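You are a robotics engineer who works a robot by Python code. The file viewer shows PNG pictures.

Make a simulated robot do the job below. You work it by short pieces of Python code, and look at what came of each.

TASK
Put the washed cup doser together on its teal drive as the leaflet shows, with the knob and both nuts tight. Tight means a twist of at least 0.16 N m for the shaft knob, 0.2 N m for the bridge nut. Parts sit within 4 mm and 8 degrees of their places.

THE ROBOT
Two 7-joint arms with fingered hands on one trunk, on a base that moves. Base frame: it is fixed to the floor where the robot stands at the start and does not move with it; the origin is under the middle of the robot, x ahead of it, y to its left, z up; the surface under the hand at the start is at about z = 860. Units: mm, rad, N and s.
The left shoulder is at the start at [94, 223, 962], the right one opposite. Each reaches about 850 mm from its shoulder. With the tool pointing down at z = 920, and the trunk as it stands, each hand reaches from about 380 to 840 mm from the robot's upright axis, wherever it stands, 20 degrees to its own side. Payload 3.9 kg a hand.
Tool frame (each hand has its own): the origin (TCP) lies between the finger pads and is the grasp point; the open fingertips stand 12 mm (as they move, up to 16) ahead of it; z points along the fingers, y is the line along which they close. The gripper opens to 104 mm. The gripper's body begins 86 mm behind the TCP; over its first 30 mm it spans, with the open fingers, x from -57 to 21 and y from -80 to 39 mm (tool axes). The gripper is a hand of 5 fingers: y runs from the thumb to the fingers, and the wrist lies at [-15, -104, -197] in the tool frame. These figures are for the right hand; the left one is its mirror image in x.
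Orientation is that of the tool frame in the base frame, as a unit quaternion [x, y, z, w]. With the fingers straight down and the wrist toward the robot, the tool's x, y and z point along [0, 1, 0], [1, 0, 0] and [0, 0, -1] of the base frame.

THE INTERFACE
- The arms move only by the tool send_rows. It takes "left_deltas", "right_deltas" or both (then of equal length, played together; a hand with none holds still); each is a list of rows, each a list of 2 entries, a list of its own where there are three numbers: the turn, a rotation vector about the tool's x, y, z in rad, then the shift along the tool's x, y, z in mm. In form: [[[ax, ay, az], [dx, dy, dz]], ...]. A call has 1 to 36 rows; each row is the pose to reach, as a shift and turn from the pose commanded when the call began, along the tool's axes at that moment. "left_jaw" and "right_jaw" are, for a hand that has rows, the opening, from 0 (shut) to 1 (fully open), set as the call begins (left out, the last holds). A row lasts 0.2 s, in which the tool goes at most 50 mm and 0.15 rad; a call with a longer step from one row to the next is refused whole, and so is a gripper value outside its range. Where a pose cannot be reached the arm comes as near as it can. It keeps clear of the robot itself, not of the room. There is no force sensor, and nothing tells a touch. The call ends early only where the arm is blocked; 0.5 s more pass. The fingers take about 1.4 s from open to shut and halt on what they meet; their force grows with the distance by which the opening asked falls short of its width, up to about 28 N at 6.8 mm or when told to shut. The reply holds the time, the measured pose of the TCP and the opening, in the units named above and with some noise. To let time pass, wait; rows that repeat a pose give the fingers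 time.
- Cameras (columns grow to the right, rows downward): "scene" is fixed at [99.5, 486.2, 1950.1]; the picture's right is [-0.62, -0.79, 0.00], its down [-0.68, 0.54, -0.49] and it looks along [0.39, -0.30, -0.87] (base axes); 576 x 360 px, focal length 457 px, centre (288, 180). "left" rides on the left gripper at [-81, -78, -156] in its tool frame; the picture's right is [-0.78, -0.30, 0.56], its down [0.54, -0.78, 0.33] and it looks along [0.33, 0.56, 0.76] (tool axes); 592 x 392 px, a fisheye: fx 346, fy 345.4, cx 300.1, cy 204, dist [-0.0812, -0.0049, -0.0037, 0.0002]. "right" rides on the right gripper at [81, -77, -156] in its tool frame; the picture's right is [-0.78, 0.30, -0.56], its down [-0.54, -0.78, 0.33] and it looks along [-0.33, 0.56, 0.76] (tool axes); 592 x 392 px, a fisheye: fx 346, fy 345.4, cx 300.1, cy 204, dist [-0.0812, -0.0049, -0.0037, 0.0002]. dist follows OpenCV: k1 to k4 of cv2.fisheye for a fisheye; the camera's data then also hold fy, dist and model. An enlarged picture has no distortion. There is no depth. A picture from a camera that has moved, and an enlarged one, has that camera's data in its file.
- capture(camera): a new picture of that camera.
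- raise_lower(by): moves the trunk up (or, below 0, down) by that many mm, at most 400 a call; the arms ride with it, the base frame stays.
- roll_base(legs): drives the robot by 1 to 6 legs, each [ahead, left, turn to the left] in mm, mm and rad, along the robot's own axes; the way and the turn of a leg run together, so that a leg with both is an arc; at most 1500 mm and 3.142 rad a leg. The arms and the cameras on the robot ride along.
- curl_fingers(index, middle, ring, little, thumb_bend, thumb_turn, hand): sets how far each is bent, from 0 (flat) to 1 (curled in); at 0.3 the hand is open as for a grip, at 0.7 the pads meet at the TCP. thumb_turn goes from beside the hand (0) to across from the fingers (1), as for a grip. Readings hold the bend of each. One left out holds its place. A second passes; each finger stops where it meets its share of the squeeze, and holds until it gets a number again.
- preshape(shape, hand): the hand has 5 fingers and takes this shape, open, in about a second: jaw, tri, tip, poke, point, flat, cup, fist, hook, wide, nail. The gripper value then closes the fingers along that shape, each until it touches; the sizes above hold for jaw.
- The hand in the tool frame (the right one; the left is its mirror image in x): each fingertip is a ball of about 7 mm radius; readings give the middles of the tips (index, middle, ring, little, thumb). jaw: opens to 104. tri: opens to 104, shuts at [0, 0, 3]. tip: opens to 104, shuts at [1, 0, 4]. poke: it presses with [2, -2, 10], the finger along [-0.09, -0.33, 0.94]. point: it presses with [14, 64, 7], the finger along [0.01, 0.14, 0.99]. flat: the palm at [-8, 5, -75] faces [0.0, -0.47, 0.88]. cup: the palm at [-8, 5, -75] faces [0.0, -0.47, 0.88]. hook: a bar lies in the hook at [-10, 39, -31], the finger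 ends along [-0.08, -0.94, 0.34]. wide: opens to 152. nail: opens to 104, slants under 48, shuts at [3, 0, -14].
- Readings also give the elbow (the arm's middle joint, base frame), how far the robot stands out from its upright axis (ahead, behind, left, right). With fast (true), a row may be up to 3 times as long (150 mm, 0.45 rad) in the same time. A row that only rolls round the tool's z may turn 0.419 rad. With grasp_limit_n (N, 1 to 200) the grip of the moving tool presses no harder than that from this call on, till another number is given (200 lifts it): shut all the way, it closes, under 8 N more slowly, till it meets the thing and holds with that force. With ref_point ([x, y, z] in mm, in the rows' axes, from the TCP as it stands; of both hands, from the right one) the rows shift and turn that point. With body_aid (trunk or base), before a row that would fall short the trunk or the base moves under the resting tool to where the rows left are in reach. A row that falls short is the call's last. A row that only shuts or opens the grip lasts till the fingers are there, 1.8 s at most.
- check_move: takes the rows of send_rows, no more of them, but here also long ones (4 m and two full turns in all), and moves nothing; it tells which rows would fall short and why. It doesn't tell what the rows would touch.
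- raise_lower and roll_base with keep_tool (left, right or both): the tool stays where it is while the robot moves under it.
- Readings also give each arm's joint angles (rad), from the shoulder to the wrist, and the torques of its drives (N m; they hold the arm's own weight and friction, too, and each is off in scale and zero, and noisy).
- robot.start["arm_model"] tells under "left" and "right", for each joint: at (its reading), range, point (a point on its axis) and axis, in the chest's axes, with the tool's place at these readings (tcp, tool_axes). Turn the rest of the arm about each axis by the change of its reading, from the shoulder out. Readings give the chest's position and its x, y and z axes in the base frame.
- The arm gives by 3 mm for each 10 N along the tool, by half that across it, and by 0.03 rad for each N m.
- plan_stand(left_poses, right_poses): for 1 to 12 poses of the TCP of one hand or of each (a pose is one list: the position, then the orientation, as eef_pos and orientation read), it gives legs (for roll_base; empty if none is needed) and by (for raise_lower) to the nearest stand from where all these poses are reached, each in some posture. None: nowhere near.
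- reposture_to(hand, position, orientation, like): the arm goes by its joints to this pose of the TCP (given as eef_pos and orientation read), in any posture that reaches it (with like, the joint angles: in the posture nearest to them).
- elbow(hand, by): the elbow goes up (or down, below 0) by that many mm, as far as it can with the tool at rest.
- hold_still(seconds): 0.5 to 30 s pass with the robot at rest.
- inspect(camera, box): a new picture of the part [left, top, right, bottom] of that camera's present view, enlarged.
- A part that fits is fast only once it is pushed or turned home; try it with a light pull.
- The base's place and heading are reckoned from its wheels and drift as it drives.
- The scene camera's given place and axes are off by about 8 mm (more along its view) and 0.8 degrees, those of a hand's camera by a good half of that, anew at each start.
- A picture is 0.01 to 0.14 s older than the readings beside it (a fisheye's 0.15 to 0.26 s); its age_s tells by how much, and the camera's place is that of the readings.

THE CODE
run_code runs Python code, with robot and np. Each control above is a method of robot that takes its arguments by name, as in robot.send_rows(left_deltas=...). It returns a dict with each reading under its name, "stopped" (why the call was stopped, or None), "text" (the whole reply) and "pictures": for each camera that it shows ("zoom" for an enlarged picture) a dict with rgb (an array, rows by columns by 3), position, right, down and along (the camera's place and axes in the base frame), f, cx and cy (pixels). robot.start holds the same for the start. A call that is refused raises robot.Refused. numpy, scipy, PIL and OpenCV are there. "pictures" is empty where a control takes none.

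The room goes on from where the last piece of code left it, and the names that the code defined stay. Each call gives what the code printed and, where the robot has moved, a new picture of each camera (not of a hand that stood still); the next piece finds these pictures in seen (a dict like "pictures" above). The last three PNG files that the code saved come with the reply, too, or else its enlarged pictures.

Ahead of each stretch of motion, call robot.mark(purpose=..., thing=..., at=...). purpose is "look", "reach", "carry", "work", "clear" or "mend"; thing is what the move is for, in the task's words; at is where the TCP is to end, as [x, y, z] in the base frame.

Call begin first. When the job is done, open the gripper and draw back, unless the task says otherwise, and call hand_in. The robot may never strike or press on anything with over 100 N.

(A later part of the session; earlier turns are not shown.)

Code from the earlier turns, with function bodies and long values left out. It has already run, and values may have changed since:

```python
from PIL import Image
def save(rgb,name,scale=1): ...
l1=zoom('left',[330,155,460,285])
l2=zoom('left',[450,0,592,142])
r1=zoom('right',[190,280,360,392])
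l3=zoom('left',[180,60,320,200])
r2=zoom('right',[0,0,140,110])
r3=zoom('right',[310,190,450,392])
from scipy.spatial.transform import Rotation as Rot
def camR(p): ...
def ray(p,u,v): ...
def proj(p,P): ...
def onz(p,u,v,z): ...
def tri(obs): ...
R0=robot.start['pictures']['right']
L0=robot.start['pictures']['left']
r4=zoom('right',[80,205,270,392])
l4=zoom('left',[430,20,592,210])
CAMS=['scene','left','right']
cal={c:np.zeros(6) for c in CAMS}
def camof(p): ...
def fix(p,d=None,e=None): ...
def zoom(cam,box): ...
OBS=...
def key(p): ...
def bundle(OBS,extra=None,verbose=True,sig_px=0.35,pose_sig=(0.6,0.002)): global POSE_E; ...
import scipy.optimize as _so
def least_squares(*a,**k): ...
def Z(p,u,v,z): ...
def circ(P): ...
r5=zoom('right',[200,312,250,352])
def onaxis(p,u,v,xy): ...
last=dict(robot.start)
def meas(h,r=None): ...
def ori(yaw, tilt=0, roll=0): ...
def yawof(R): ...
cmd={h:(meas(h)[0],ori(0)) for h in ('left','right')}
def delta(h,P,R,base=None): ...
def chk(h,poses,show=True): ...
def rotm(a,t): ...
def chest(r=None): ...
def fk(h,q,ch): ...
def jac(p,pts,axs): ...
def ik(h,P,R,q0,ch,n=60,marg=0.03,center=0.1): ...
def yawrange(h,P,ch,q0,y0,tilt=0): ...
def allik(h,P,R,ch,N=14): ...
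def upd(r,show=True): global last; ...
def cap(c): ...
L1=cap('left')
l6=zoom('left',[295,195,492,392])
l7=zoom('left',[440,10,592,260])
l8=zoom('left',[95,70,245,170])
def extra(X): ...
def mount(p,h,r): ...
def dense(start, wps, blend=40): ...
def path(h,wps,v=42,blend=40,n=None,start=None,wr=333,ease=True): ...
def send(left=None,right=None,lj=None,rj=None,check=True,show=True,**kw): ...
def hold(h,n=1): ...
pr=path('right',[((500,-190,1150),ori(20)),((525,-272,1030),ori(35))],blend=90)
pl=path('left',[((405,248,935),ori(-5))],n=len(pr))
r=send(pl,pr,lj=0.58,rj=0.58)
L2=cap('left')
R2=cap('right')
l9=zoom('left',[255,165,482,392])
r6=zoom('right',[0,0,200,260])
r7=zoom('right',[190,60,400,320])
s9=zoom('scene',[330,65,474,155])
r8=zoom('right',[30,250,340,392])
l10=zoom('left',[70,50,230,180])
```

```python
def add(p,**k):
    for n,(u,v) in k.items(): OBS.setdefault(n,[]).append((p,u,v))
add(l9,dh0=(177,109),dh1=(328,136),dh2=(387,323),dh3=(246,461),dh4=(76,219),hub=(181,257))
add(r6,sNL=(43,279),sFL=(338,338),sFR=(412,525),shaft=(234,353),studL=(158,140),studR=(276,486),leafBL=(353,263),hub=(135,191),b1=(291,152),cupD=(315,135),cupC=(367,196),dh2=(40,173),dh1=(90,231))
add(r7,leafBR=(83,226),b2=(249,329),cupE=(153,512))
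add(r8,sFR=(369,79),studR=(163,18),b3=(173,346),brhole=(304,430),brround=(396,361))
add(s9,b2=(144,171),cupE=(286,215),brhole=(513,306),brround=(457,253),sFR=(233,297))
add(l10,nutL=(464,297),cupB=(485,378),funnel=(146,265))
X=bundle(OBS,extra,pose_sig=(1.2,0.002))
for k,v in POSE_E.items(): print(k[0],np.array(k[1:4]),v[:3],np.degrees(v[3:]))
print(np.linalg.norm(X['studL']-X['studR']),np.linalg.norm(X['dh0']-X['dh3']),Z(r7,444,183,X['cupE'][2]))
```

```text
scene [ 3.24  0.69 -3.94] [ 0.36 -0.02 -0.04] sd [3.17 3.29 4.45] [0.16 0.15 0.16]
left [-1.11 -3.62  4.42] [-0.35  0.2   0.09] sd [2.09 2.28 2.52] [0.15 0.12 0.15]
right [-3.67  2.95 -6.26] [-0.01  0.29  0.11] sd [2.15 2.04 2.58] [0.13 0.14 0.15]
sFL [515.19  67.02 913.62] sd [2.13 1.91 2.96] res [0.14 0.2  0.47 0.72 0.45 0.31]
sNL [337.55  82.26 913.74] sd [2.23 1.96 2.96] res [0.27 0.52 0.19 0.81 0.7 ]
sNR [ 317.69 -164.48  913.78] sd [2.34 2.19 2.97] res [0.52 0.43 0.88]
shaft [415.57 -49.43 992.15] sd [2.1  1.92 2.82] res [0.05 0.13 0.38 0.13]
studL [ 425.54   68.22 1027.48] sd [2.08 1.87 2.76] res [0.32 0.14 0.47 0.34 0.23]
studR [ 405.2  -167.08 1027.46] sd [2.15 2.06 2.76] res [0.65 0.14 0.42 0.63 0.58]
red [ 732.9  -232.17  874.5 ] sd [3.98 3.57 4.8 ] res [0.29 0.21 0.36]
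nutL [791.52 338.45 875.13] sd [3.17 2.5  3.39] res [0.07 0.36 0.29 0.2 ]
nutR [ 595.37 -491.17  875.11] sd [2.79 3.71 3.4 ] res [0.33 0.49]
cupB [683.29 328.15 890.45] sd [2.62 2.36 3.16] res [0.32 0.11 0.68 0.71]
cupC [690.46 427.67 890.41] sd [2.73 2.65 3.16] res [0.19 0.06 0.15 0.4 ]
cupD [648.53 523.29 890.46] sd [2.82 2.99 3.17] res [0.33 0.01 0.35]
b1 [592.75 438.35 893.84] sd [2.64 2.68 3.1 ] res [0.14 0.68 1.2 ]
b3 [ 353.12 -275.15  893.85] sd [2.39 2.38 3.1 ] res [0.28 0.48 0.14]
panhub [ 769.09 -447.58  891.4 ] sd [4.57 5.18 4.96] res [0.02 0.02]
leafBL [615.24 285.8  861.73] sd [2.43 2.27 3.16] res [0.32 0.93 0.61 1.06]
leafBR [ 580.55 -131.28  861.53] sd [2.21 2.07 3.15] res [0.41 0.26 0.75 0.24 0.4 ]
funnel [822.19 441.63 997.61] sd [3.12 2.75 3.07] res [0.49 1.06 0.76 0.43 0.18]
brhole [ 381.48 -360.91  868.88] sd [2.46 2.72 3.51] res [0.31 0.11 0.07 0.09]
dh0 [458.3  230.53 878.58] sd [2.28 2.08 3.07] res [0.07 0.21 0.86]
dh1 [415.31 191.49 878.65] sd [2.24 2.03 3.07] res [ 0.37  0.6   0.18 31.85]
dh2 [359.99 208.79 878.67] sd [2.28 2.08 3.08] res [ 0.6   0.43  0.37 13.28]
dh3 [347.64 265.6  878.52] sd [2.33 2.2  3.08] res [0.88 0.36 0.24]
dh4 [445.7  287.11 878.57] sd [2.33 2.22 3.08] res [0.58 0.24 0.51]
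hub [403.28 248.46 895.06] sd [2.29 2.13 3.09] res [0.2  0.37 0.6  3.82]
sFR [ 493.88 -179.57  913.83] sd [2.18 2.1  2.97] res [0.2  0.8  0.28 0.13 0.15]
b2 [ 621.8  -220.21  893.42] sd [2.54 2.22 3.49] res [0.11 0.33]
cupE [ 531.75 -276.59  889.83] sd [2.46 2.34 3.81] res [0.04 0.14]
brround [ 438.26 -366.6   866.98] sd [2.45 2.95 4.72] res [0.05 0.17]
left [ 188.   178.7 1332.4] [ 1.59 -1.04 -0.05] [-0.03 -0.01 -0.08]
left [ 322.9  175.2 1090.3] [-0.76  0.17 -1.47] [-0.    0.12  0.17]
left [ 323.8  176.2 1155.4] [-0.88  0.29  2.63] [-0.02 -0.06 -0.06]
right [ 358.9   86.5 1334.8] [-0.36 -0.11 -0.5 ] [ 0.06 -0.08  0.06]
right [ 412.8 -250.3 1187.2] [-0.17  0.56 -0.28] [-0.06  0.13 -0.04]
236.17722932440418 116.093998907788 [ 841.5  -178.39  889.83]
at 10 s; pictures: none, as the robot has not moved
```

```python
for n in ('dh1','dh2','hub'): OBS[n]=[o for o in OBS[n] if o[0] is not r6]
X=bundle(OBS,extra,pose_sig=(1.2,0.002),verbose=False)
for n in ['dh0','dh1','dh2','dh3','dh4','hub']: print(n,X[n],proj(fix(r6),X[n]))
for k,v in POSE_E.items(): print(k[0],np.array(k[1:4]),v[:3],np.degrees(v[3:]))
print(np.linalg.norm(X['studL']-X['studR']),np.linalg.norm(X['dh0']-X['dh3']),X['leafBL'],X['sFL'],X['shaft'],cal)
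r9=zoom('right',[0,0,90,45])
```

```text
dh0 [462.58 230.77 870.65] [231.55 250.93]
dh1 [418.92 190.63 870.66] [188.65 265.59]
dh2 [361.8  208.35 870.65] [ 87.17 228.86]
dh3 [348.67 266.72 870.64] [ 37.15 170.68]
dh4 [449.79 289.07 870.65] [196.03 206.36]
hub [405.51 248.87 889.81] [135.64 191.78]
left [ 188.   178.7 1332.4] [ 0.77 -0.77 -0.43] [-0.11  0.05 -0.07]
left [ 322.9  175.2 1090.3] [ 0.21  0.2  -0.94] [0.05 0.02 0.08]
left [ 323.8  176.2 1155.4] [-1.09 -0.02  2.52] [ 0.01 -0.04 -0.01]
right [ 358.9   86.5 1334.8] [-0.66  0.16 -0.17] [ 0.03 -0.01  0.04]
right [ 412.8 -250.3 1187.2] [ 0.18  0.19 -0.66] [-0.04  0.04 -0.04]
235.71636080359863 119.45079371775074 [613.06 284.58 863.79] [514.01  66.68 915.61] [414.99 -49.25 993.85] {'scene': array([ 2.57,  0.87, -0.97,  0.01,  0.  , -0.  ]), 'left': array([-0.42, -4.07,  4.42, -0.01,  0.  ,  0.  ]), 'right': array([-3.16,  2.22, -6.95, -0.  ,  0.  ,  0.  ])}
at 10 s; pictures: 071_zoom.png
```

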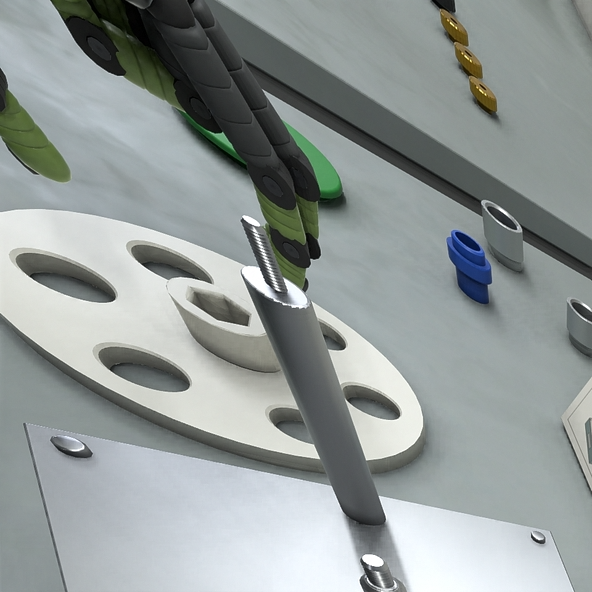

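```python
from PIL import ImageDraw
add(r9,dh3=(64,276),dh2=(143,369),hub=(220,306))
def tips(h,r=None):
    r=r or last; P,R=meas(h,r); return P+R.apply(np.array(r[h+'_fingertips']))
def overlay(p,name,balls=(),circles=(),pts=(),lines=(),scale=1,fixed=True):
    q=fix(p) if fixed else p
    im=Image.fromarray(p['rgb'].astype(np.uint8)).convert('RGB')
    if scale!=1: im=im.resize((int(im.width*scale),int(im.height*scale)),Image.LANCZOS)
    d=ImageDraw.Draw(im)
    def poly(P,col):
        uv=proj(q,P)*scale; d.line([tuple(x) for x in uv],fill=col,width=1)
    t=np.linspace(0,2*np.pi,60)
    for c,r_ in balls:
        w=c-q['position']; w/=np.linalg.norm(w); a=np.cross(w,[0,0,1.]); a/=np.linalg.norm(a); b=np.cross(w,a)
        poly(c+r_*(np.outer(np.cos(t),a)+np.outer(np.sin(t),b)),(255,0,0))
    for c in circles:
        poly(np.array(c[0],float)+c[1]*np.c_[np.cos(t),np.sin(t),0*t],c[2] if len(c)>2 else (255,0,255))
    for P in pts:
        u,v=proj(q,P)*scale; d.line([u-4,v,u+4,v],fill=(255,0,0)); d.line([u,v-4,u,v+4],fill=(255,0,0))
    for l in lines: poly(np.array(l,float),(255,128,0))
    im.save(name)
def zoomat(cam,P,half,full=None):
    full=full or cap(cam)
    u,v=proj(fix(full),P); H,W=full['rgb'].shape[:2]
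    hx=half*(1.6 if cam=='scene' else 1)
    u=np.clip(u,hx,W-hx); v=np.clip(v,half,H-half)
    return zoom(cam,[u-hx,v-half,u+hx,v+half])
lt=zoom('left',[230,185,390,365]); rt=zoom('right',[240,165,400,345])
overlay(lt,'a.png',balls=[(c,7) for c in tips('left')[[0,1,4]]])
overlay(rt,'b.png',balls=[(c,7) for c in tips('right')[[0,1,4]]])
overlay(r9,'c.png',balls=[(c,7) for c in tips('left')[[0,1,4]]])
```

```text
at 10 s; pictures: a.png, b.png, c.png
```

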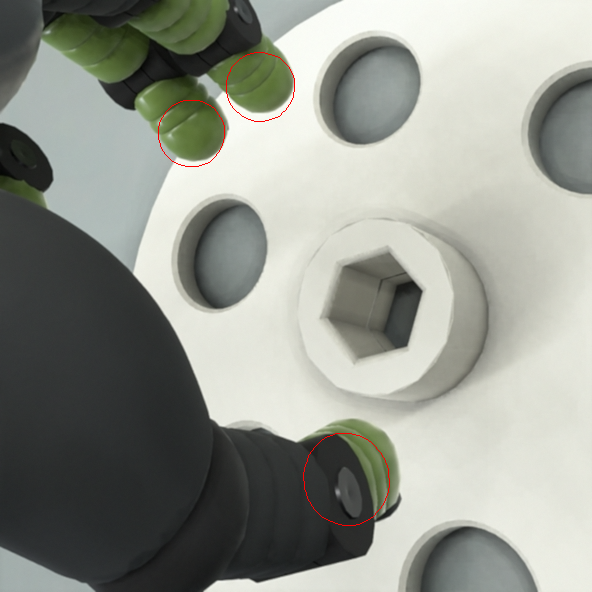

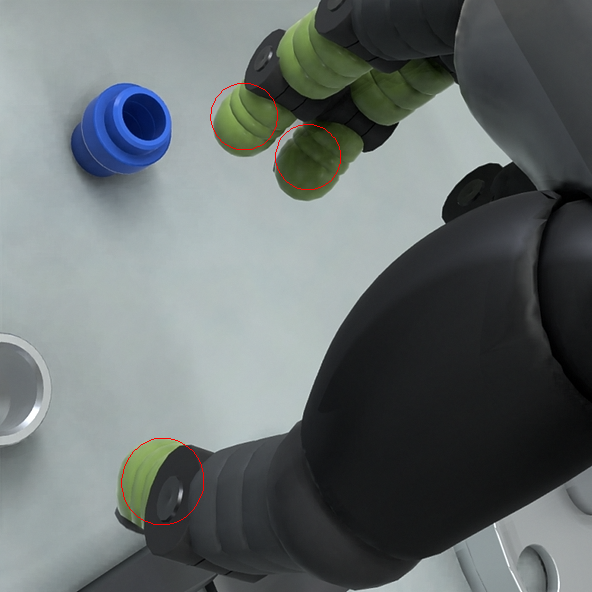

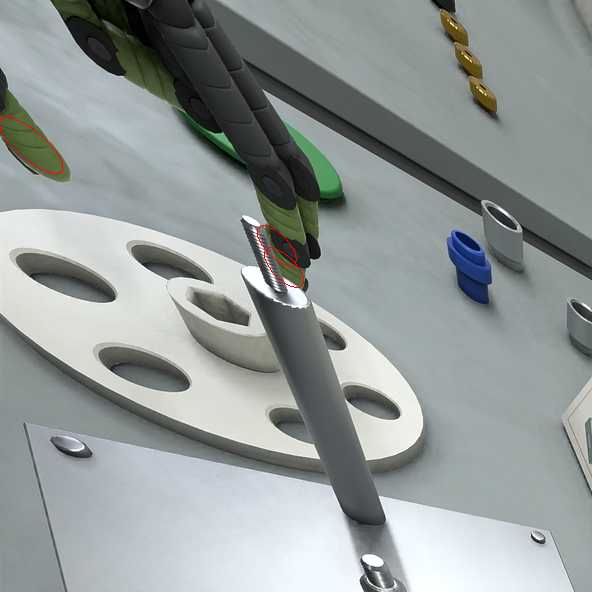

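```python
MOUNT={'left':np.array([-81,-77.5,-156.]),'right':np.array([81,-77.5,-156.])}
# camera axes in tool frame (mean of the given ones)
CT={}
for h,lst in (('left',[(L0,robot.start),(L2,last)]),('right',[(R0,robot.start),(R2,last)])):
    CT[h]=Rot.from_matrix([meas(h,r_)[1].inv().as_matrix()@camR(p) for p,r_ in lst]).mean()
READ={key(L0):np.array(robot.start['left_eef_pos']),key(R0):np.array(robot.start['right_eef_pos']),key(L1):np.array([408.1,250.5,999.8]),key(L2):np.array(last['left_eef_pos']),key(R2):np.array(last['right_eef_pos'])}
def variant(w):
    new={};cache={}
    for n,l in OBS.items():
        new[n]=[]
        for p,u,v in l:
            if p['cam']!='scene':
                if id(p) not in cache:
                    q=dict(p); Rt=Rot.from_matrix(camR(p))*CT[p['cam']].inv()
                    q['position']=p['position']*(1-w)+w*(READ[key(p)]+Rt.apply(MOUNT[p['cam']])); cache[id(p)]=q
                p=cache[id(p)]
            new[n].append((p,u,v))
    return new
def least_squares(*a,**k):
    global COST
    s=_so.least_squares(*a,**k); s['J']=s.jac; COST=s.cost; return s
for w in (0,0.5,1):
    Xw=bundle(variant(w),extra,pose_sig=(0.3,0.001),verbose=False)
    print(w,COST,np.linalg.norm(Xw['studL']-Xw['studR']),np.linalg.norm(Xw['dh0']-Xw['dh3']),Xw['leafBL'],Xw['hub'],Xw['shaft'],cal['left'][:3],cal['right'][:3],cal['scene'][:3])
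```

```text
0 97.47427433902796 235.70384656415337 119.97428331562443 [612.29 284.97 864.46] [405.5  250.02 889.32] [413.69 -48.29 994.27] [-1.3  -3.03  4.36] [-4.52  2.04 -8.54] [ 1.58  1.28 -1.68]
0.5 88.59398299094013 235.93864969780032 120.11372551381525 [612.55 285.15 864.02] [405.59 250.03 888.92] [414.15 -48.61 994.34] [-1.07 -3.33  5.12] [-3.72  2.55 -8.47] [ 1.33  0.99 -2.85]
1 86.0212016959244 236.23392401817873 120.31251003636993 [612.73 285.36 863.4 ] [405.54 250.01 888.31] [414.55 -49.03 994.28] [-0.63 -3.55  5.73] [-2.9   3.23 -8.37] [ 1.22  0.75 -4.21]
at 10 s; pictures: none, as the robot has not moved
```

```python
def repos(p,P):
    if p['cam']=='scene' or 'given' in p: return p
    p['given']=np.array(p['position']); Rt=Rot.from_matrix(camR(p))*CT[p['cam']].inv()
    p['position']=np.array(P)+Rt.apply(MOUNT[p['cam']]); p['tcp']=np.array(P,float); p['Rt']=Rt
    return p
for p in [L0,l1,l2,l3,l4,L1,l6,l7,l8,L2,l9,l10,lt,R0,r1,r2,r3,r4,r5,R2,r6,r7,r8,r9,rt]:
    if 'given' not in p: repos(p,READ[key(p)])
def cap(c):
    p=robot.capture(camera=c)['pictures'][c]; p['cam']=c
    return repos(p,last.get(c+'_eef_pos'))
def zoom(cam,box):
    p=robot.inspect(camera=cam,box=[int(round(b)) for b in box])['pictures']['zoom']; p['cam']=cam
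    return repos(p,last.get(cam+'_eef_pos'))
KNOWN={}
from scipy.sparse import lil_matrix
def bundle(OBS,extra=None,verbose=True,sig_px=0.35,pose_sig=(0.5,0.0012),show=None):
    global POSE_E
    names=list(OBS)
    keys=sorted({key(o[0]) for n in names for o in OBS[n] if o[0]['cam']!='scene'})
    X0=[KNOWN[n][0] if n in KNOWN else tri([(fix(p),u,v) for p,u,v in OBS[n]])[0] for n in names]
    nk=len(keys); ki={k:i for i,k in enumerate(keys)}
    x0=np.concatenate([np.concatenate([cal[c] for c in CAMS]),np.zeros(6*nk),np.ravel(X0)])
    pri=np.concatenate([[5,5,8]+[0.009]*3,[3,3,5]+[0.005]*3,[3,3,5]+[0.005]*3])
    rows=[]
    for i,n in enumerate(names):
        for p,u,v in OBS[n]:
            o,d=ray(p,u,v); R=camR(p);U,_,Vt=np.linalg.svd(R); R=U@Vt
            rows.append((i,CAMS.index(p['cam']),ki.get(key(p),-1),R,R.T@d,o,(0.35 if n in KNOWN else 1)))
    I,C,K,RR,DD,OO,WW=[np.array([r[j] for r in rows]) for j in range(7)]
    ff=np.where(C==0,457,346); kn=[(i,KNOWN[n]) for i,n in enumerate(names) if n in KNOWN]
    ps=np.array([pose_sig[0]]*3+[pose_sig[1]]*3)
    def res(x,parts=False):
        c=x[:18].reshape(3,6); e=np.vstack([x[18:18+6*nk].reshape(-1,6),np.zeros((1,6))]); X=x[18+6*nk:].reshape(-1,3)
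        d=c[C]+e[K]
        o=OO+np.einsum('nij,nj->ni',RR,d[:,:3]); dd=np.einsum('nij,nj->ni',RR,Rot.from_rotvec(d[:,3:]).apply(DD))
        w=X[I]-o; w/=np.linalg.norm(w,axis=1)[:,None]; r=np.cross(w,dd)*ff[:,None]
        if parts: return np.linalg.norm(r,axis=1)
        out=[(r*WW[:,None]).ravel()/sig_px,x[:18]/pri,(e[:-1]/ps).ravel()]+[(X[i]-k[0])/k[1] for i,k in kn]
        if extra: out.append(np.array(extra(dict(zip(names,X))),float))
        return np.concatenate(out)
    s=_so.least_squares(res,x0,x_scale=np.concatenate([pri,np.tile(ps,nk),np.ones(3*len(names))]),loss='soft_l1',f_scale=2.5,max_nfev=30)
    x=s.x; X=dict(zip(names,x[18+6*nk:].reshape(-1,3)))
    for i,c in enumerate(CAMS): cal[c]=x[6*i:6*i+6].copy()
    rr=res(x,True); sd=np.sqrt(np.diag(np.linalg.inv(s.jac.T@s.jac)))
    POSE_E={k:x[18+6*i:24+6*i] for k,i in ki.items()}
    if verbose:
        print('cost',round(s.cost,1))
        for i,c in enumerate(CAMS): print(c,cal[c][:3],np.degrees(cal[c][3:]),'sd',sd[6*i:6*i+3])
        for i,n in enumerate(names):
            if show is None or n in show or rr[I==i].max()>2: print(n,X[n],'res',rr[I==i].round(1))
    return X
tl=tips('left');tr=tips('right')
for n,P,p,uv in [('tl0',tl[0],lt,(260,79)),('tl1',tl[1],lt,(193,127)),('tl4',tl[4],lt,(356,464)),('tr0',tr[0],rt,(245,123)),('tr1',tr[1],rt,(309,166)),('tr4',tr[4],rt,(158,481))]:
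    KNOWN[n]=(P,1.0); OBS[n]=[(p,*uv)]
OBS['tl4'].append((r9,37,152))
X=bundle(OBS,extra,show=['hub','shaft','studL','studR','leafBL','dh0','dh3','sFL','cupE','cupB'])
for n in KNOWN: print(n,X[n]-KNOWN[n][0])
```

```text
cost 81.0
scene [ 0.09  1.55 -3.79] [ 0.35  0.14 -0.14] sd [2.65 2.92 2.28]
left [-1.67 -2.86  5.88] [-0.34  0.32  0.03] sd [0.78 0.79 1.27]
right [-3.85  2.12 -8.63] [-0.18  0.21 -0.03] sd [0.8  0.71 1.29]
sFL [513.52  68.35 915.96] res [0.1 0.2 0.4 0.8 0.1 0.4]
shaft [414.46 -47.49 994.14] res [0.2 0.1 0.3 0.1]
studL [ 424.46   70.07 1029.7 ] res [0.2 0.1 0.6 0.2 0.1]
studR [ 404.31 -165.22 1029.7 ] res [0.6 0.2 0.7 0.6 0.6]
cupB [681.15 328.63 891.04] res [0.3 0.4 0.5 0.4]
leafBL [612.66 286.44 863.76] res [0.3 0.8 0.6 0.9]
dh0 [463.12 232.97 868.67] res [0.1 0.2 0.1]
dh3 [348.37 269.26 868.66] res [0.2 0.  0.1 0.1]
hub [405.6  251.19 888.56] res [0.1 0.2 0.3 0.7]
cupE [ 530.65 -275.18  892.06] res [0.1 0.2]
tl0 [0.28 0.44 0.37]
tl1 [0.02 0.34 0.18]
tl4 [ 0.22 -0.73 -0.21]
tr0 [ 0.04 -0.45  0.02]
tr1 [-0.07 -0.91 -0.03]
tr4 [-0.36  0.4  -0.29]
at 10 s; pictures: none, as the robot has not moved
```

```python
def err(h): return meas(h)[0]-cmd[h][0]
def grip(h,val,force=None,show=True):
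    kw={'grasp_limit_n':force} if force else {}
    return send(**{h:hold(h),('lj' if h=='left' else 'rj'):val},check=False,show=show,**kw)
robot.mark(purpose='reach',thing='white disc',at=[405.2,251.2,882.5])
tgt=np.array([405.2,251.2,882.5])-err('left')
send(path('left',[(tgt,ori(-5))],v=25))
r=grip('left',0); print(r['left_fingertips'],r['left_joint torques'])
L3=cap('left'); l11=zoom('left',[215,165,442,392])
```

```text
clock 11.0 stopped None base [-3.3, 0.7, -0.0] chest [57.5, 0.8, 975.1]
left [404.4 253.  883.1] err [ 0.4  1.5 -0.5] [-0.32  0.18 -0.11] gap 60.0 q [ 2.13  1.36 -1.3   2.48 -1.67  1.52 -2.1 ]
right [ 522.9 -271.3 1032.2] err [-2.1  0.7  2.2] [0.05 0.1  0.08] gap 60.2 q [ 2.17  1.01 -1.09  1.65 -1.39  1.64 -3.01]
clock 13.2 stopped None base [-3.3, 0.7, -0.0] chest [57.4, 0.6, 975.1]
left [404.1 251.2 883.2] err [ 0.1 -0.3 -0.4] [-0.17 -0.15 -0.11] gap 22.7 q [ 2.13  1.36 -1.29  2.48 -1.67  1.52 -2.1 ]
right [ 523.  -271.5 1032.1] err [-2.   0.5  2.1] [0.11 0.2  0.08] gap 60.2 q [ 2.17  1.01 -1.09  1.65 -1.39  1.64 -3.01]
[[-8.7, 17.4, 3.6], [10.3, 18.8, 4.2], [25.0, -7.0, -61.6], [36.2, -7.2, -67.7], [0.1, -21.0, 2.6]] [8.79, -1.71, 3.29, -2.23, -0.32, -0.4, -0.07]
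at 13 s; pictures: scene, left, 078_zoom.png
```

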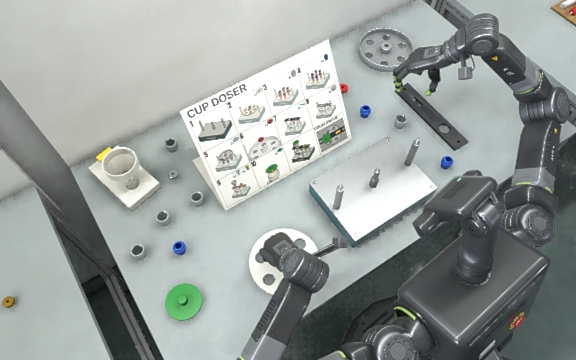

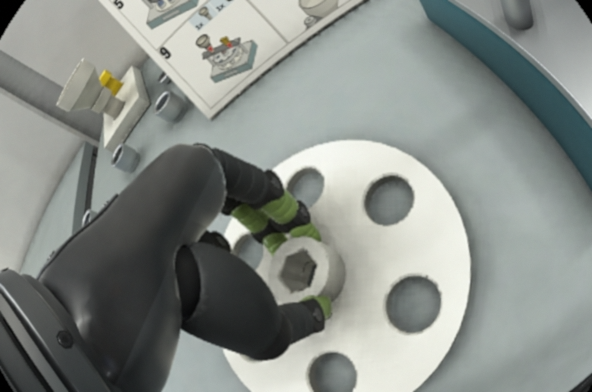

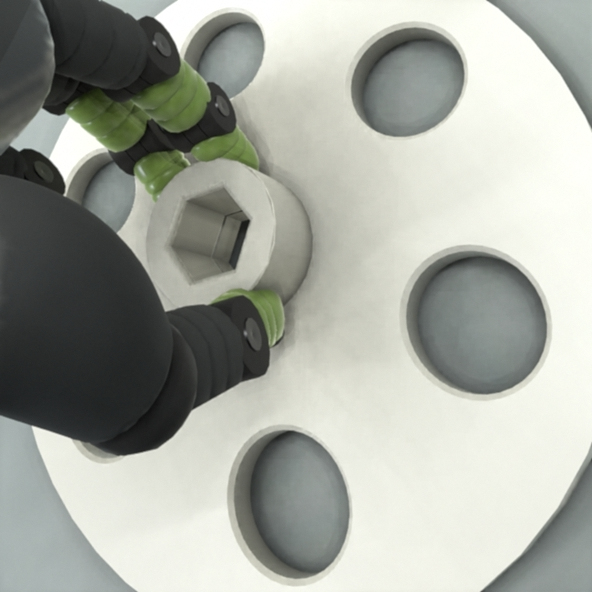

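```python
hubc=X['hub']
overlay(l11,'a.png',balls=[(c,7) for c in tips('left')[[0,1,4]]],circles=[(hubc,19),((*hubc[:2],868.7),19),((*hubc[:2],868.7),88)]+[(X['dh%d'%i],16) for i in range(5)])
r10=zoom('right',[0,0,70,40]); overlay(r10,'b.png',balls=[(c,7) for c in tips('left')[[0,1,4]]],circles=[(hubc,19)])
print(last['left_bend'])
```

```text
[0.62, 0.61, 0.99, 1.0, 0.59, 1.0]
at 13 s; pictures: a.png, b.png
```

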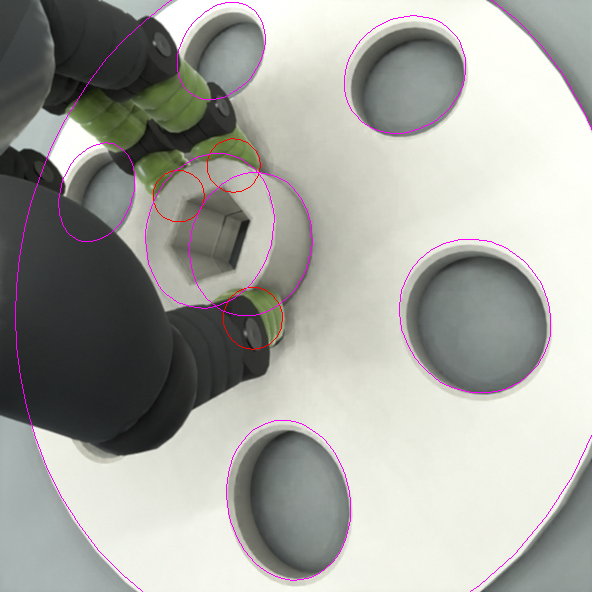

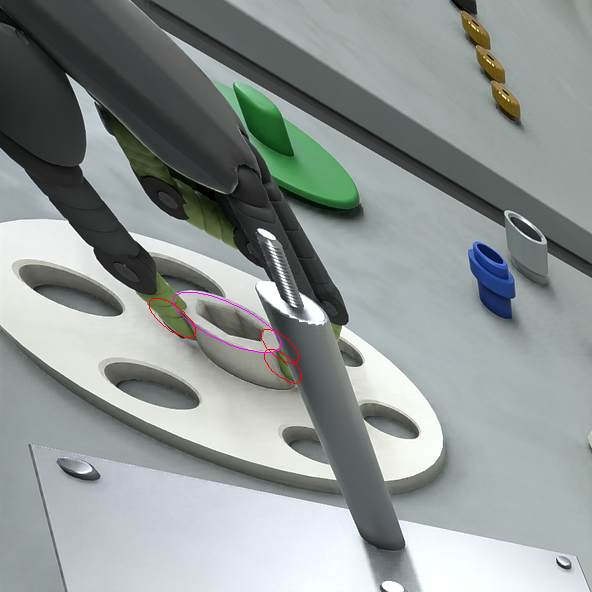

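```python
robot.mark(purpose='carry',thing='white disc',at=[414,-47,1028])
p0=cmd['left'][0]
pl=path('left',[(p0+[0,0,60],ori(-5)),((405,225,1078),ori(-8)),((414,-47.5,1078),ori(-22.35)),((414,-47.5,1028),ori(-22.35))],blend=[30,55,25],v=38)
print(len(pl),[np.round(p[0][1:]).tolist() for p in pl])
r=send(pl)
L4=cap('left'); l12=zoom('left',[215,165,442,392]); R3=cap('right')
r11=zoomat('right',(414,-47,1000),60,R3)
```

```text
16 [[252.0, 896.0], [251.0, 922.0], [248.0, 959.0], [241.0, 995.0], [234.0, 1031.0], [216.0, 1062.0], [183.0, 1077.0], [147.0, 1078.0], [110.0, 1078.0], [73.0, 1078.0], [37.0, 1078.0], [0.0, 1078.0], [-36.0, 1075.0], [-48.0, 1052.0], [-48.0, 1035.0], [-48.0, 1028.0]]
clock 17.5 stopped None base [-3.3, 0.7, -0.0] chest [59.9, -1.8, 972.1]
left [ 413.6  -46.7 1026.3] err [-0.4  0.8 -1.7] [-0.06 -0.32  0.02] gap 21.1 q [ 2.51  0.3  -1.31  1.87 -1.47  1.59 -1.88]
right [ 523.2 -273.3 1030.2] err [-1.8 -1.3  0.2] [ 0.26  0.25 -0.03] gap 60.2 q [ 2.19  1.   -1.09  1.65 -1.39  1.65 -3.  ]
at 18 s; pictures: scene, left, 084_zoom.png, 086_zoom.png
```

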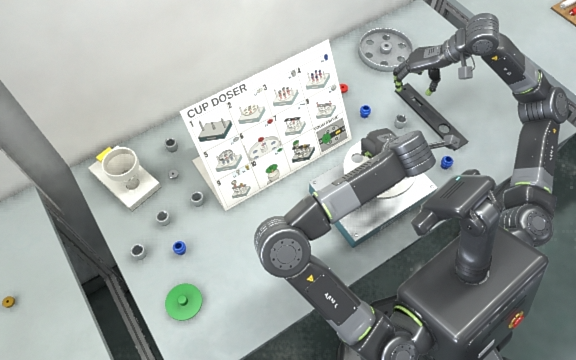

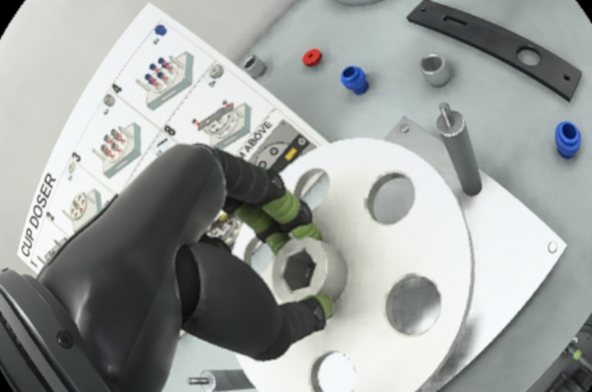

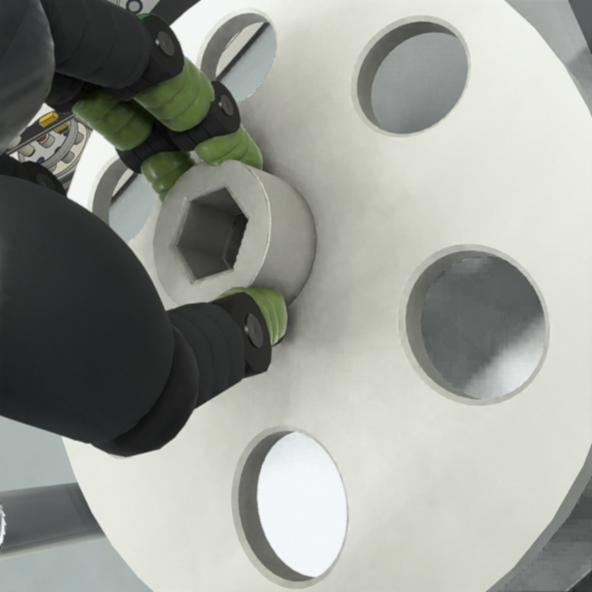

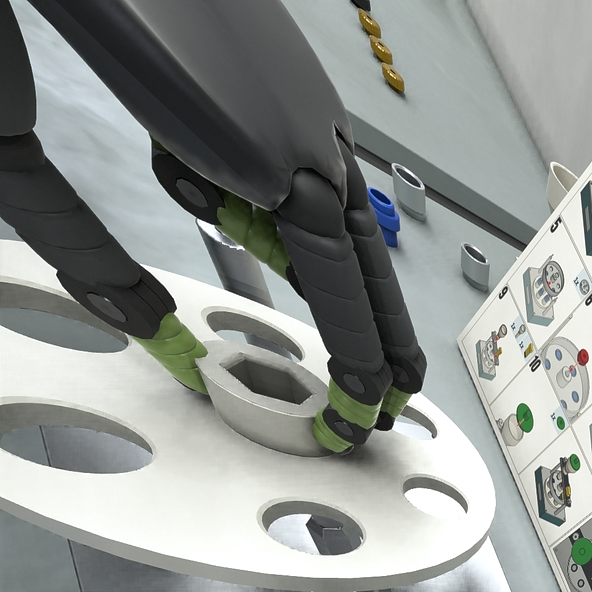

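```python
TT=np.linspace(0,2*np.pi,181)
def cpts(c,r): return np.array(c,float)+r*np.c_[np.cos(TT),np.sin(TT),0*TT]
def bbox(q,P):
    uv=proj(q,P); return np.array([uv[:,0].min(),uv[:,0].max(),uv[:,1].min(),uv[:,1].max()])
def fixe(p): return fix(p,e=POSE_E.get(key(p)))
def fitbody(obs,x0,free=(0,1,2,3,4,5),verbose=True):
    # x: pos(3), tilt about base x,y (deg), yaw(deg); obs: (pic,local centre,radius,[umin,umax,vmin,vmax]) or (pic,local point,0,[u,v])
    x0=np.array(x0,float); free=list(free); Q=[fixe(o[0]) for o in obs]
    def body(x): return Rot.from_rotvec(np.radians([x[3],x[4],0]))*Rot.from_euler('z',x[5],degrees=True)
    def res(y,parts=False):
        x=x0.copy(); x[free]=y; R=body(x); out=[]
        for q,(p,c,r_,b) in zip(Q,obs):
            b=np.array([np.nan if t is None else t for t in b],float)
            m=bbox(q,x[:3]+R.apply(cpts(c,r_))) if r_>0 else proj(q,x[:3]+R.apply(c))
            out.append(np.nan_to_num(m-b))
        return out if parts else np.concatenate(out)
    s=_so.least_squares(res,x0[free],loss='soft_l1',f_scale=2)
    x=x0.copy(); x[free]=s.x
    if verbose: print('fit',x,'res',[np.round(a,1).tolist() for a in res(s.x,True)])
    return x,body(x)
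def hole(k,z=0,R=60): return (R*np.cos(np.radians(60*k)),R*np.sin(np.radians(60*k)),z)
l13=zoom('left',[380,90,580,290])
# disc frame: origin at top face centre, yaw 25 -> hole k at 25+60k
for k in range(6):
    P=np.array([414,-47,1012])+Rot.from_euler('z',25,degrees=True).apply(hole(k)); print(k,proj(fix(l12),P),proj(fix(r11),P))
```

```text
0 [ 98.15 193.82] [404.37 399.44]
1 [108.01 396.62] [248.98 316.12]
2 [287.23 501.32] [ 51.13 313.51]
3 [473.47 319.42] [ 86.54 446.52]
4 [406.03  76.96] [320.93 526.71]
5 [221.72  52.21] [438.18 486.4 ]
at 18 s; pictures: 088_zoom.png
```

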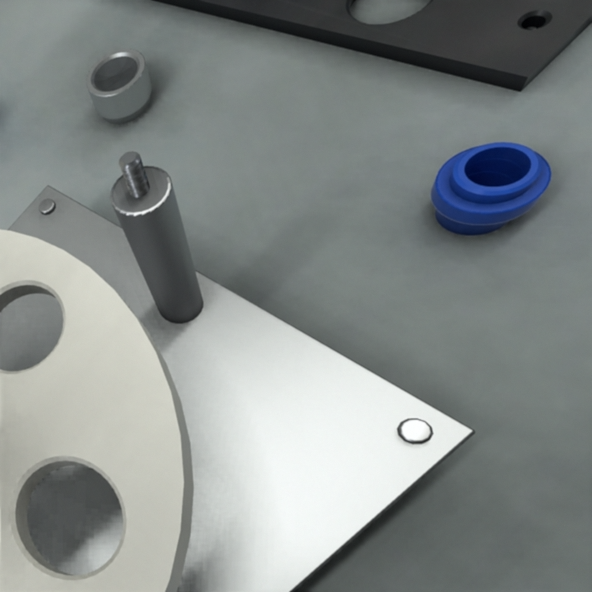

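```python
add(l13,studR=(130,158),sFR=(47,206),sNR=(415,430),cupE=(117,72),b3=(498,165),brhole=(535,20))
X=bundle(OBS,extra,show=['shaft','studL','studR','sFL','sFR','sNR','b3','cupE'])
print(POSE_E[key(l13)])
obs=[(l12,hole(4),16,[351,471,15,137]),(l12,hole(3),16,[399,550,244,405]),(l12,hole(2),16,[231,350,426,588]),(l12,(0,0,20),19,[154,271,160,None]),(l12,hole(5),16,[None,279,8,None])]
obs2=[(r11,hole(4),16,[257,367,497,556]),(r11,hole(5),16,[403,469,474,518]),(r11,hole(1),16,[206,305,309,360]),(r11,(0,0,20),19,[197,None,340,417]),(r11,hole(3),16,[None,158,396,473])]
xa,_=fitbody(obs,[414,-47,1012,0,0,25]); xb,_=fitbody(obs2,[414,-47,1012,0,0,25]); xc,_=fitbody(obs+obs2,[414,-47,1012,0,0,25])
```

```text
cost 89.8
scene [ 0.21  0.42 -3.29] [ 0.3   0.13 -0.14] sd [2.57 2.83 2.15]
left [-1.37 -3.15  5.85] [-0.37  0.26  0.02] sd [0.66 0.7  1.21]
right [-3.6   2.05 -8.06] [-0.19  0.15 -0.02] sd [0.75 0.67 1.23]
sFL [513.68  68.37 915.83] res [0.1 0.2 0.3 0.8 0.1 0.4]
sNR [ 316.62 -163.21  915.98] res [0.4 0.3 0.9 0.1]
shaft [414.76 -47.45 993.97] res [0.2 0.1 0.3 0.1]
studL [ 424.72   69.94 1029.45] res [0.2 0.1 0.6 0.2 0.2]
studR [ 404.7  -164.98 1029.4 ] res [0.5 0.1 0.8 0.8 0.4 0.4]
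b3 [ 351.98 -274.08  896.06] res [0.4 0.4 0.2 0.3]
sFR [ 492.92 -177.96  916.01] res [0.3 0.7 0.2 0.2 0.1 0.2]
cupE [ 530.3  -275.31  891.65] res [0.7 0.1 0.9]
[ 0.07 -0.16 -0.2   0.   -0.   -0.  ]
fit [ 412.97  -48.08 1010.35   -3.79    5.59   24.35] res [[0.9, 0.0, 0.7, -0.2], [0.5, 0.1, 0.5, -0.0], [1.8, -1.1, -0.1, 0.2], [0.0, -0.8, -2.0, 0.0], [0.0, -1.4, 0.4, 0.0]]
fit [ 414.1   -47.89 1008.9    -3.67    5.45   23.74] res [[0.9, -0.7, -0.6, -0.9], [-2.3, 1.8, -0.2, 1.2], [-1.1, 2.5, -2.0, 3.7], [-0.7, 0.0, 0.7, -0.5], [0.0, 0.3, 0.3, -0.1]]
fit [ 413.7   -48.   1008.99   -3.94    5.45   24.09] res [[1.3, -0.4, 2.1, 0.6], [-0.1, -2.2, 1.0, -1.2], [2.5, -1.6, -2.3, -4.1], [1.6, -0.0, -1.9, 0.0], [0.0, -0.5, 0.6, 0.0], [0.5, -0.8, -0.8, -1.3], [-2.9, 1.4, -0.7, 0.5], [-3.5, 0.6, -1.9, 3.5], [-2.5, 0.0, 0.4, -1.0], [0.0, -0.8, 0.8, 0.2]]
at 18 s; pictures: none, as the robot has not moved
```

```python
def objpose(x): return np.array(x[:3],float),Rot.from_rotvec(np.radians([x[3],x[4],0]))*Rot.from_euler('z',x[5],degrees=True)
def handfor(h,xnow,xgoal):
    Po,Ro=objpose(xnow); Pt,Rt=objpose(xgoal); dR=Rt*Ro.inv()
    return Pt+dR.apply(cmd[h][0]-Po),dR*cmd[h][1]
C=X['shaft'][:2].copy(); ANG=np.degrees(np.arctan2(*(X['studL']-X['studR'])[1::-1])); print(C,ANG)
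robot.mark(purpose='carry',thing='white disc',at=[C[0],C[1],975])
w1=handfor('left',xc,[*C,1005,0,0,ANG-60]); w2=handfor('left',xc,[*C,959,0,0,ANG-60])
r=send(path('left',[w1,w2],v=20,blend=8))
L5=cap('left'); l14=zoom('left',[215,165,442,392]); R4=cap('right')
r12=zoomat('right',(*C,970),60,R4)
```

```text
[414.76 -47.45] 85.13018425215051
clock 19.4 stopped None base [-3.3, 0.7, -0.0] chest [59.9, -1.9, 972.1]
left [413.7 -47.9 980.1] err [0.43 0.39 2.16] [-0.23  0.2   0.08] gap 21.6 q [ 2.49  0.26 -1.4   2.   -1.61  1.58 -1.76]
right [ 523.2 -273.3 1030.3] err [-1.8 -1.3  0.3] [0.11 0.2  0.08] gap 60.2 q [ 2.19  1.   -1.09  1.65 -1.39  1.65 -3.  ]
at 19 s; pictures: scene, left, 092_zoom.png, 094_zoom.png
```

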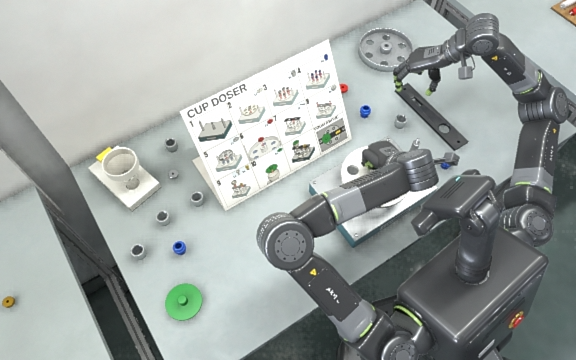

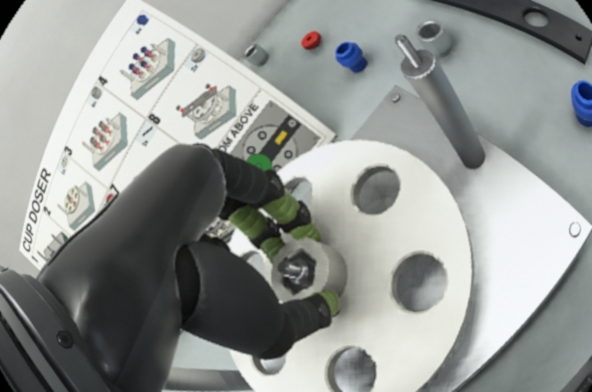

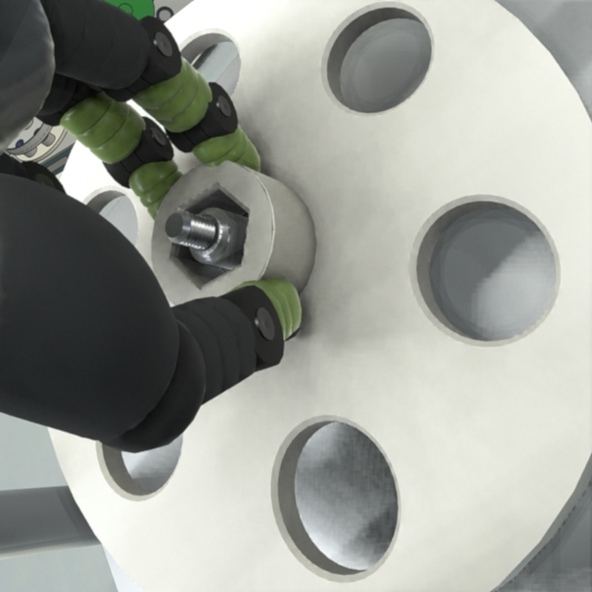

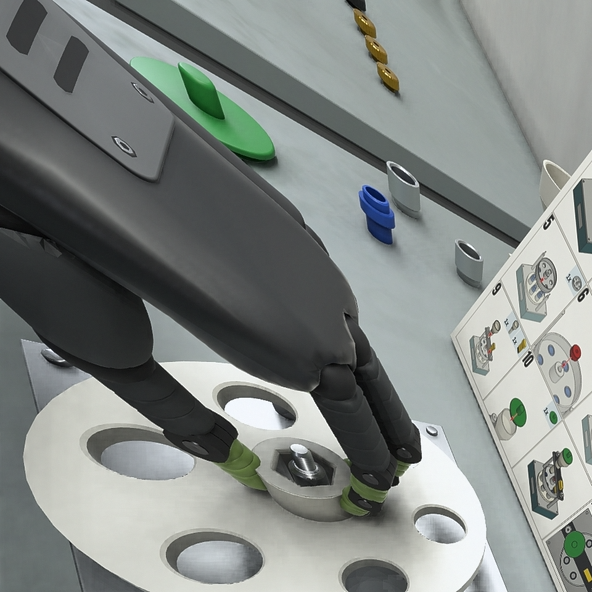

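```python
print(last['left_fingertips'],last['left_bend'])
obs=[(l14,hole(4),16,[321,435,1,114]),(l14,hole(3),16,[410,561,195,346]),(l14,hole(2),16,[271,402,415,582]),(l14,(0,0,20),19,[151,274,162,None]),(l14,hole(1),16,[96,184,None,501])]
obs2=[(r12,hole(3),16,[160,266,528,585]),(r12,hole(5),16,[413,468,505,544]),(r12,hole(1),16,[213,298,381,431]),(r12,hole(2),16,[80,197,423,480]),(r12,(0,0,0),88,[23,487,360,None])]
xa,_=fitbody(obs,[414,-47,960,0,0,35]); xb,_=fitbody(obs2,[414,-47,960,0,0,35]); xc,_=fitbody(obs+obs2,[414,-47,960,0,0,35])
print(tri([(fix(l14),176,224),(fix(r12),298,449)]))
```

```text
[[-9.0, 16.7, 2.0], [11.7, 17.0, 2.9], [25.2, -3.8, -65.8], [37.2, -4.5, -70.5], [-5.2, -21.2, 3.0]] [0.62, 0.63, 1.0, 1.0, 0.59, 0.99]
fit [414.51 -47.26 964.42   1.66  -2.35  37.24] res [[0.2, -0.9, -0.1, 1.1], [0.7, 0.0, -0.2, 0.2], [1.1, -0.3, 0.7, -0.2], [0.1, -0.4, -1.8, 0.0], [0.0, -0.5, 0.0, -0.2]]
fit [416.06 -48.19 961.35   1.94  -1.7   36.96] res [[0.7, -0.2, 0.4, -0.2], [-0.6, 0.2, -0.3, 0.6], [0.0, 0.6, 0.1, -1.3], [0.0, -0.4, -0.2, 0.1], [-0.3, -0.0, 0.7, 0.0]]
fit [415.88 -47.06 962.48   1.52  -3.19  36.83] res [[0.9, -0.8, 1.2, 1.8], [0.5, -2.4, 1.0, -1.0], [2.4, -0.8, -2.7, -7.4], [2.6, 1.6, -1.7, 0.0], [2.5, 1.6, 0.0, -6.2], [-0.6, -2.3, -1.8, -2.5], [-2.0, -0.6, -4.3, -3.2], [-1.0, -0.8, -2.1, -4.0], [0.4, -1.6, -1.2, -1.6], [1.2, -0.6, -0.8, 0.0]]
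(array([415.7 , -47.55, 993.34]), [0.93, 0.93])
at 19 s; pictures: none, as the robot has not moved
```

```python
xn=(xa+xb)/2
w2=handfor('left',xn,[C[0],C[1],955,0,0,ANG-60])
r=send(path('left',[w2],v=25),lj=0,grasp_limit_n=14)
print(last['left_fingertips'],last['left_bend'])
L5=cap('left'); l14=zoom('left',[215,165,442,392]); R4=cap('right')
r12=zoomat('right',(*C,970),60,R4)
```

```text
clock 20.9 stopped None base [-3.3, 0.7, -0.0] chest [60.3, -1.0, 970.1]
left [413.4 -47.6 971. ] err [ 0.11 -0.37  0.87] [0.26 0.   0.05] gap 22.9 q [ 2.42  0.34 -1.37  2.03 -1.59  1.45 -1.96]
right [ 523.2 -273.3 1030.3] err [-1.8 -1.3  0.3] [0.11 0.2  0.08] gap 60.2 q [ 2.19  1.   -1.09  1.65 -1.39  1.65 -3.  ]
[[-8.0, 17.2, 4.1], [9.7, 18.3, 2.9], [25.2, -3.8, -65.8], [37.2, -4.5, -70.5], [1.2, -22.7, 2.5]] [0.62, 0.62, 1.0, 1.0, 0.6, 1.0]
at 21 s; pictures: scene, left, 099_zoom.png, 101_zoom.png
```

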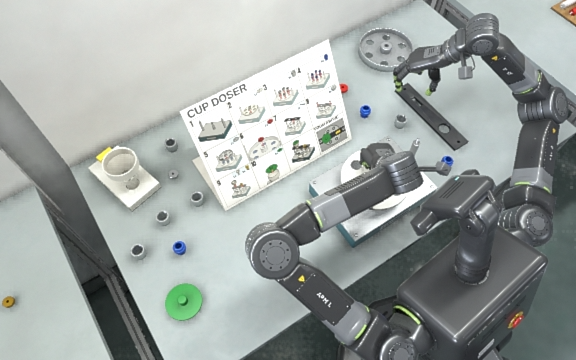

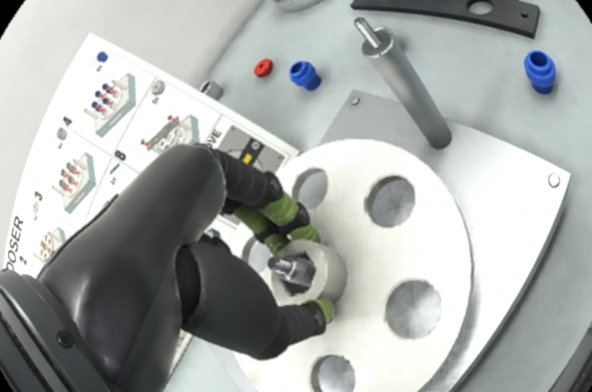

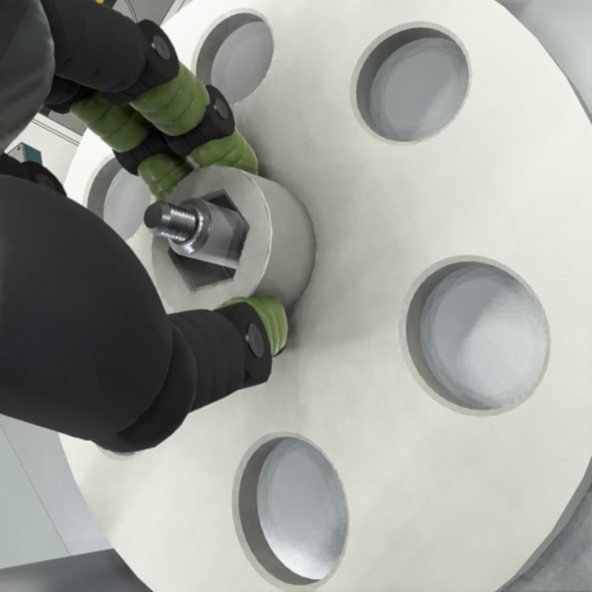

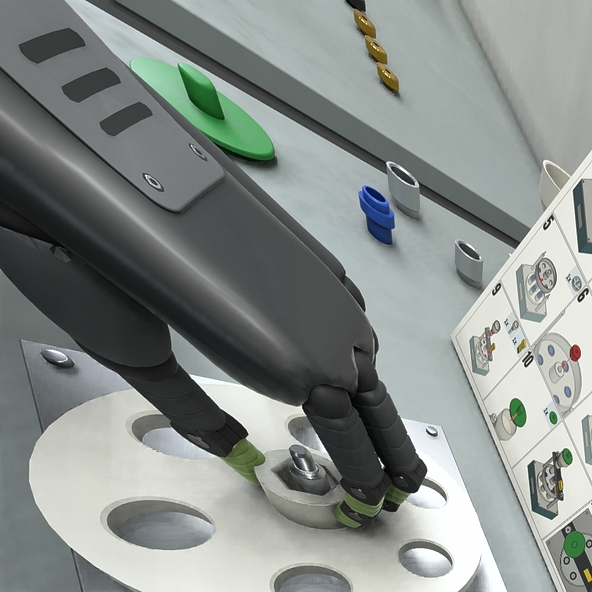

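```python
obs=[(l14,hole(4),16,[350,472,21,145]),(l14,hole(3),16,[400,551,255,417]),(l14,hole(2),16,[233,350,432,None]),(l14,(0,0,20),19,[152,272,167,None]),(l14,hole(5),16,[195,274,8,None])]
obs2=[(r12,hole(3),16,[101,216,496,552]),(r12,hole(5),16,[398,453,539,578]),(r12,hole(4),16,[269,353,564,None]),(r12,(0,0,0),88,[28,481,None,None]),(r12,hole(2),16,[125,None,410,461])]
xa,_=fitbody(obs,[414,-47,955,0,0,13]); xb,_=fitbody(obs2,[414,-47,955,0,0,13])
print(tri([(fix(l14),155,216),(fix(r12),298,449)]))
```

```text
fit [413.13 -46.86 954.65  -2.25   0.97  12.68] res [[1.0, -0.1, 0.3, -0.3], [-0.1, -0.2, 0.8, -0.3], [0.8, -0.0, 0.5, 0.0], [0.7, -1.4, -1.6, 0.0], [-2.5, 1.0, 0.3, 0.0]]
fit [413.85 -46.72 951.54  -1.5    0.64  12.59] res [[-0.2, -0.6, 1.1, -0.7], [-2.7, 0.5, 0.3, 0.5], [1.2, 0.0, -0.4, 0.0], [0.2, 0.7, 0.0, 0.0], [-0.1, 0.0, 0.5, -1.3]]
(array([415.54, -47.83, 993.03]), [0.46, 0.46])
at 21 s; pictures: none, as the robot has not moved
```

```python
xn=(xa+xb)/2; C=np.array([415.1,-47.6])
w1=handfor('left',xn,[*C,954,0,0,ANG-60]); w2=handfor('left',xn,[*C,924,0,0,ANG-60])
robot.mark(purpose='carry',thing='white disc',at=w2[0].tolist())
r=send(path('left',[w1],v=35)+path('left',[w2],v=8,start=w1))
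print(last['left_fingertips'],last['left_bend'])
L5=cap('left'); l14=zoom('left',[215,165,442,392]); R4=cap('right')
r12=zoomat('right',(*C,940),60,R4)
```

```text
clock 23.2 stopped None base [-3.3, 0.7, -0.0] chest [60.4, -1.1, 970.1]
left [415.  -49.6 941.3] err [ 0.11 -0.93  0.3 ] [ 0.08  0.03 -0.14] gap 23.5 q [ 2.45  0.26 -1.45  2.05 -1.65  1.54 -1.7 ]
right [ 523.3 -273.4 1030.2] err [-1.7 -1.4  0.2] [0.11 0.2  0.08] gap 60.2 q [ 2.19  1.   -1.09  1.65 -1.39  1.65 -3.  ]
[[-8.2, 18.3, 4.0], [9.1, 18.4, 2.9], [25.2, -3.8, -65.8], [37.2, -4.5, -70.5], [-0.1, -21.7, 2.7]] [0.62, 0.62, 1.0, 1.0, 0.59, 1.0]
at 23 s; pictures: scene, left, 106_zoom.png, 108_zoom.png
```

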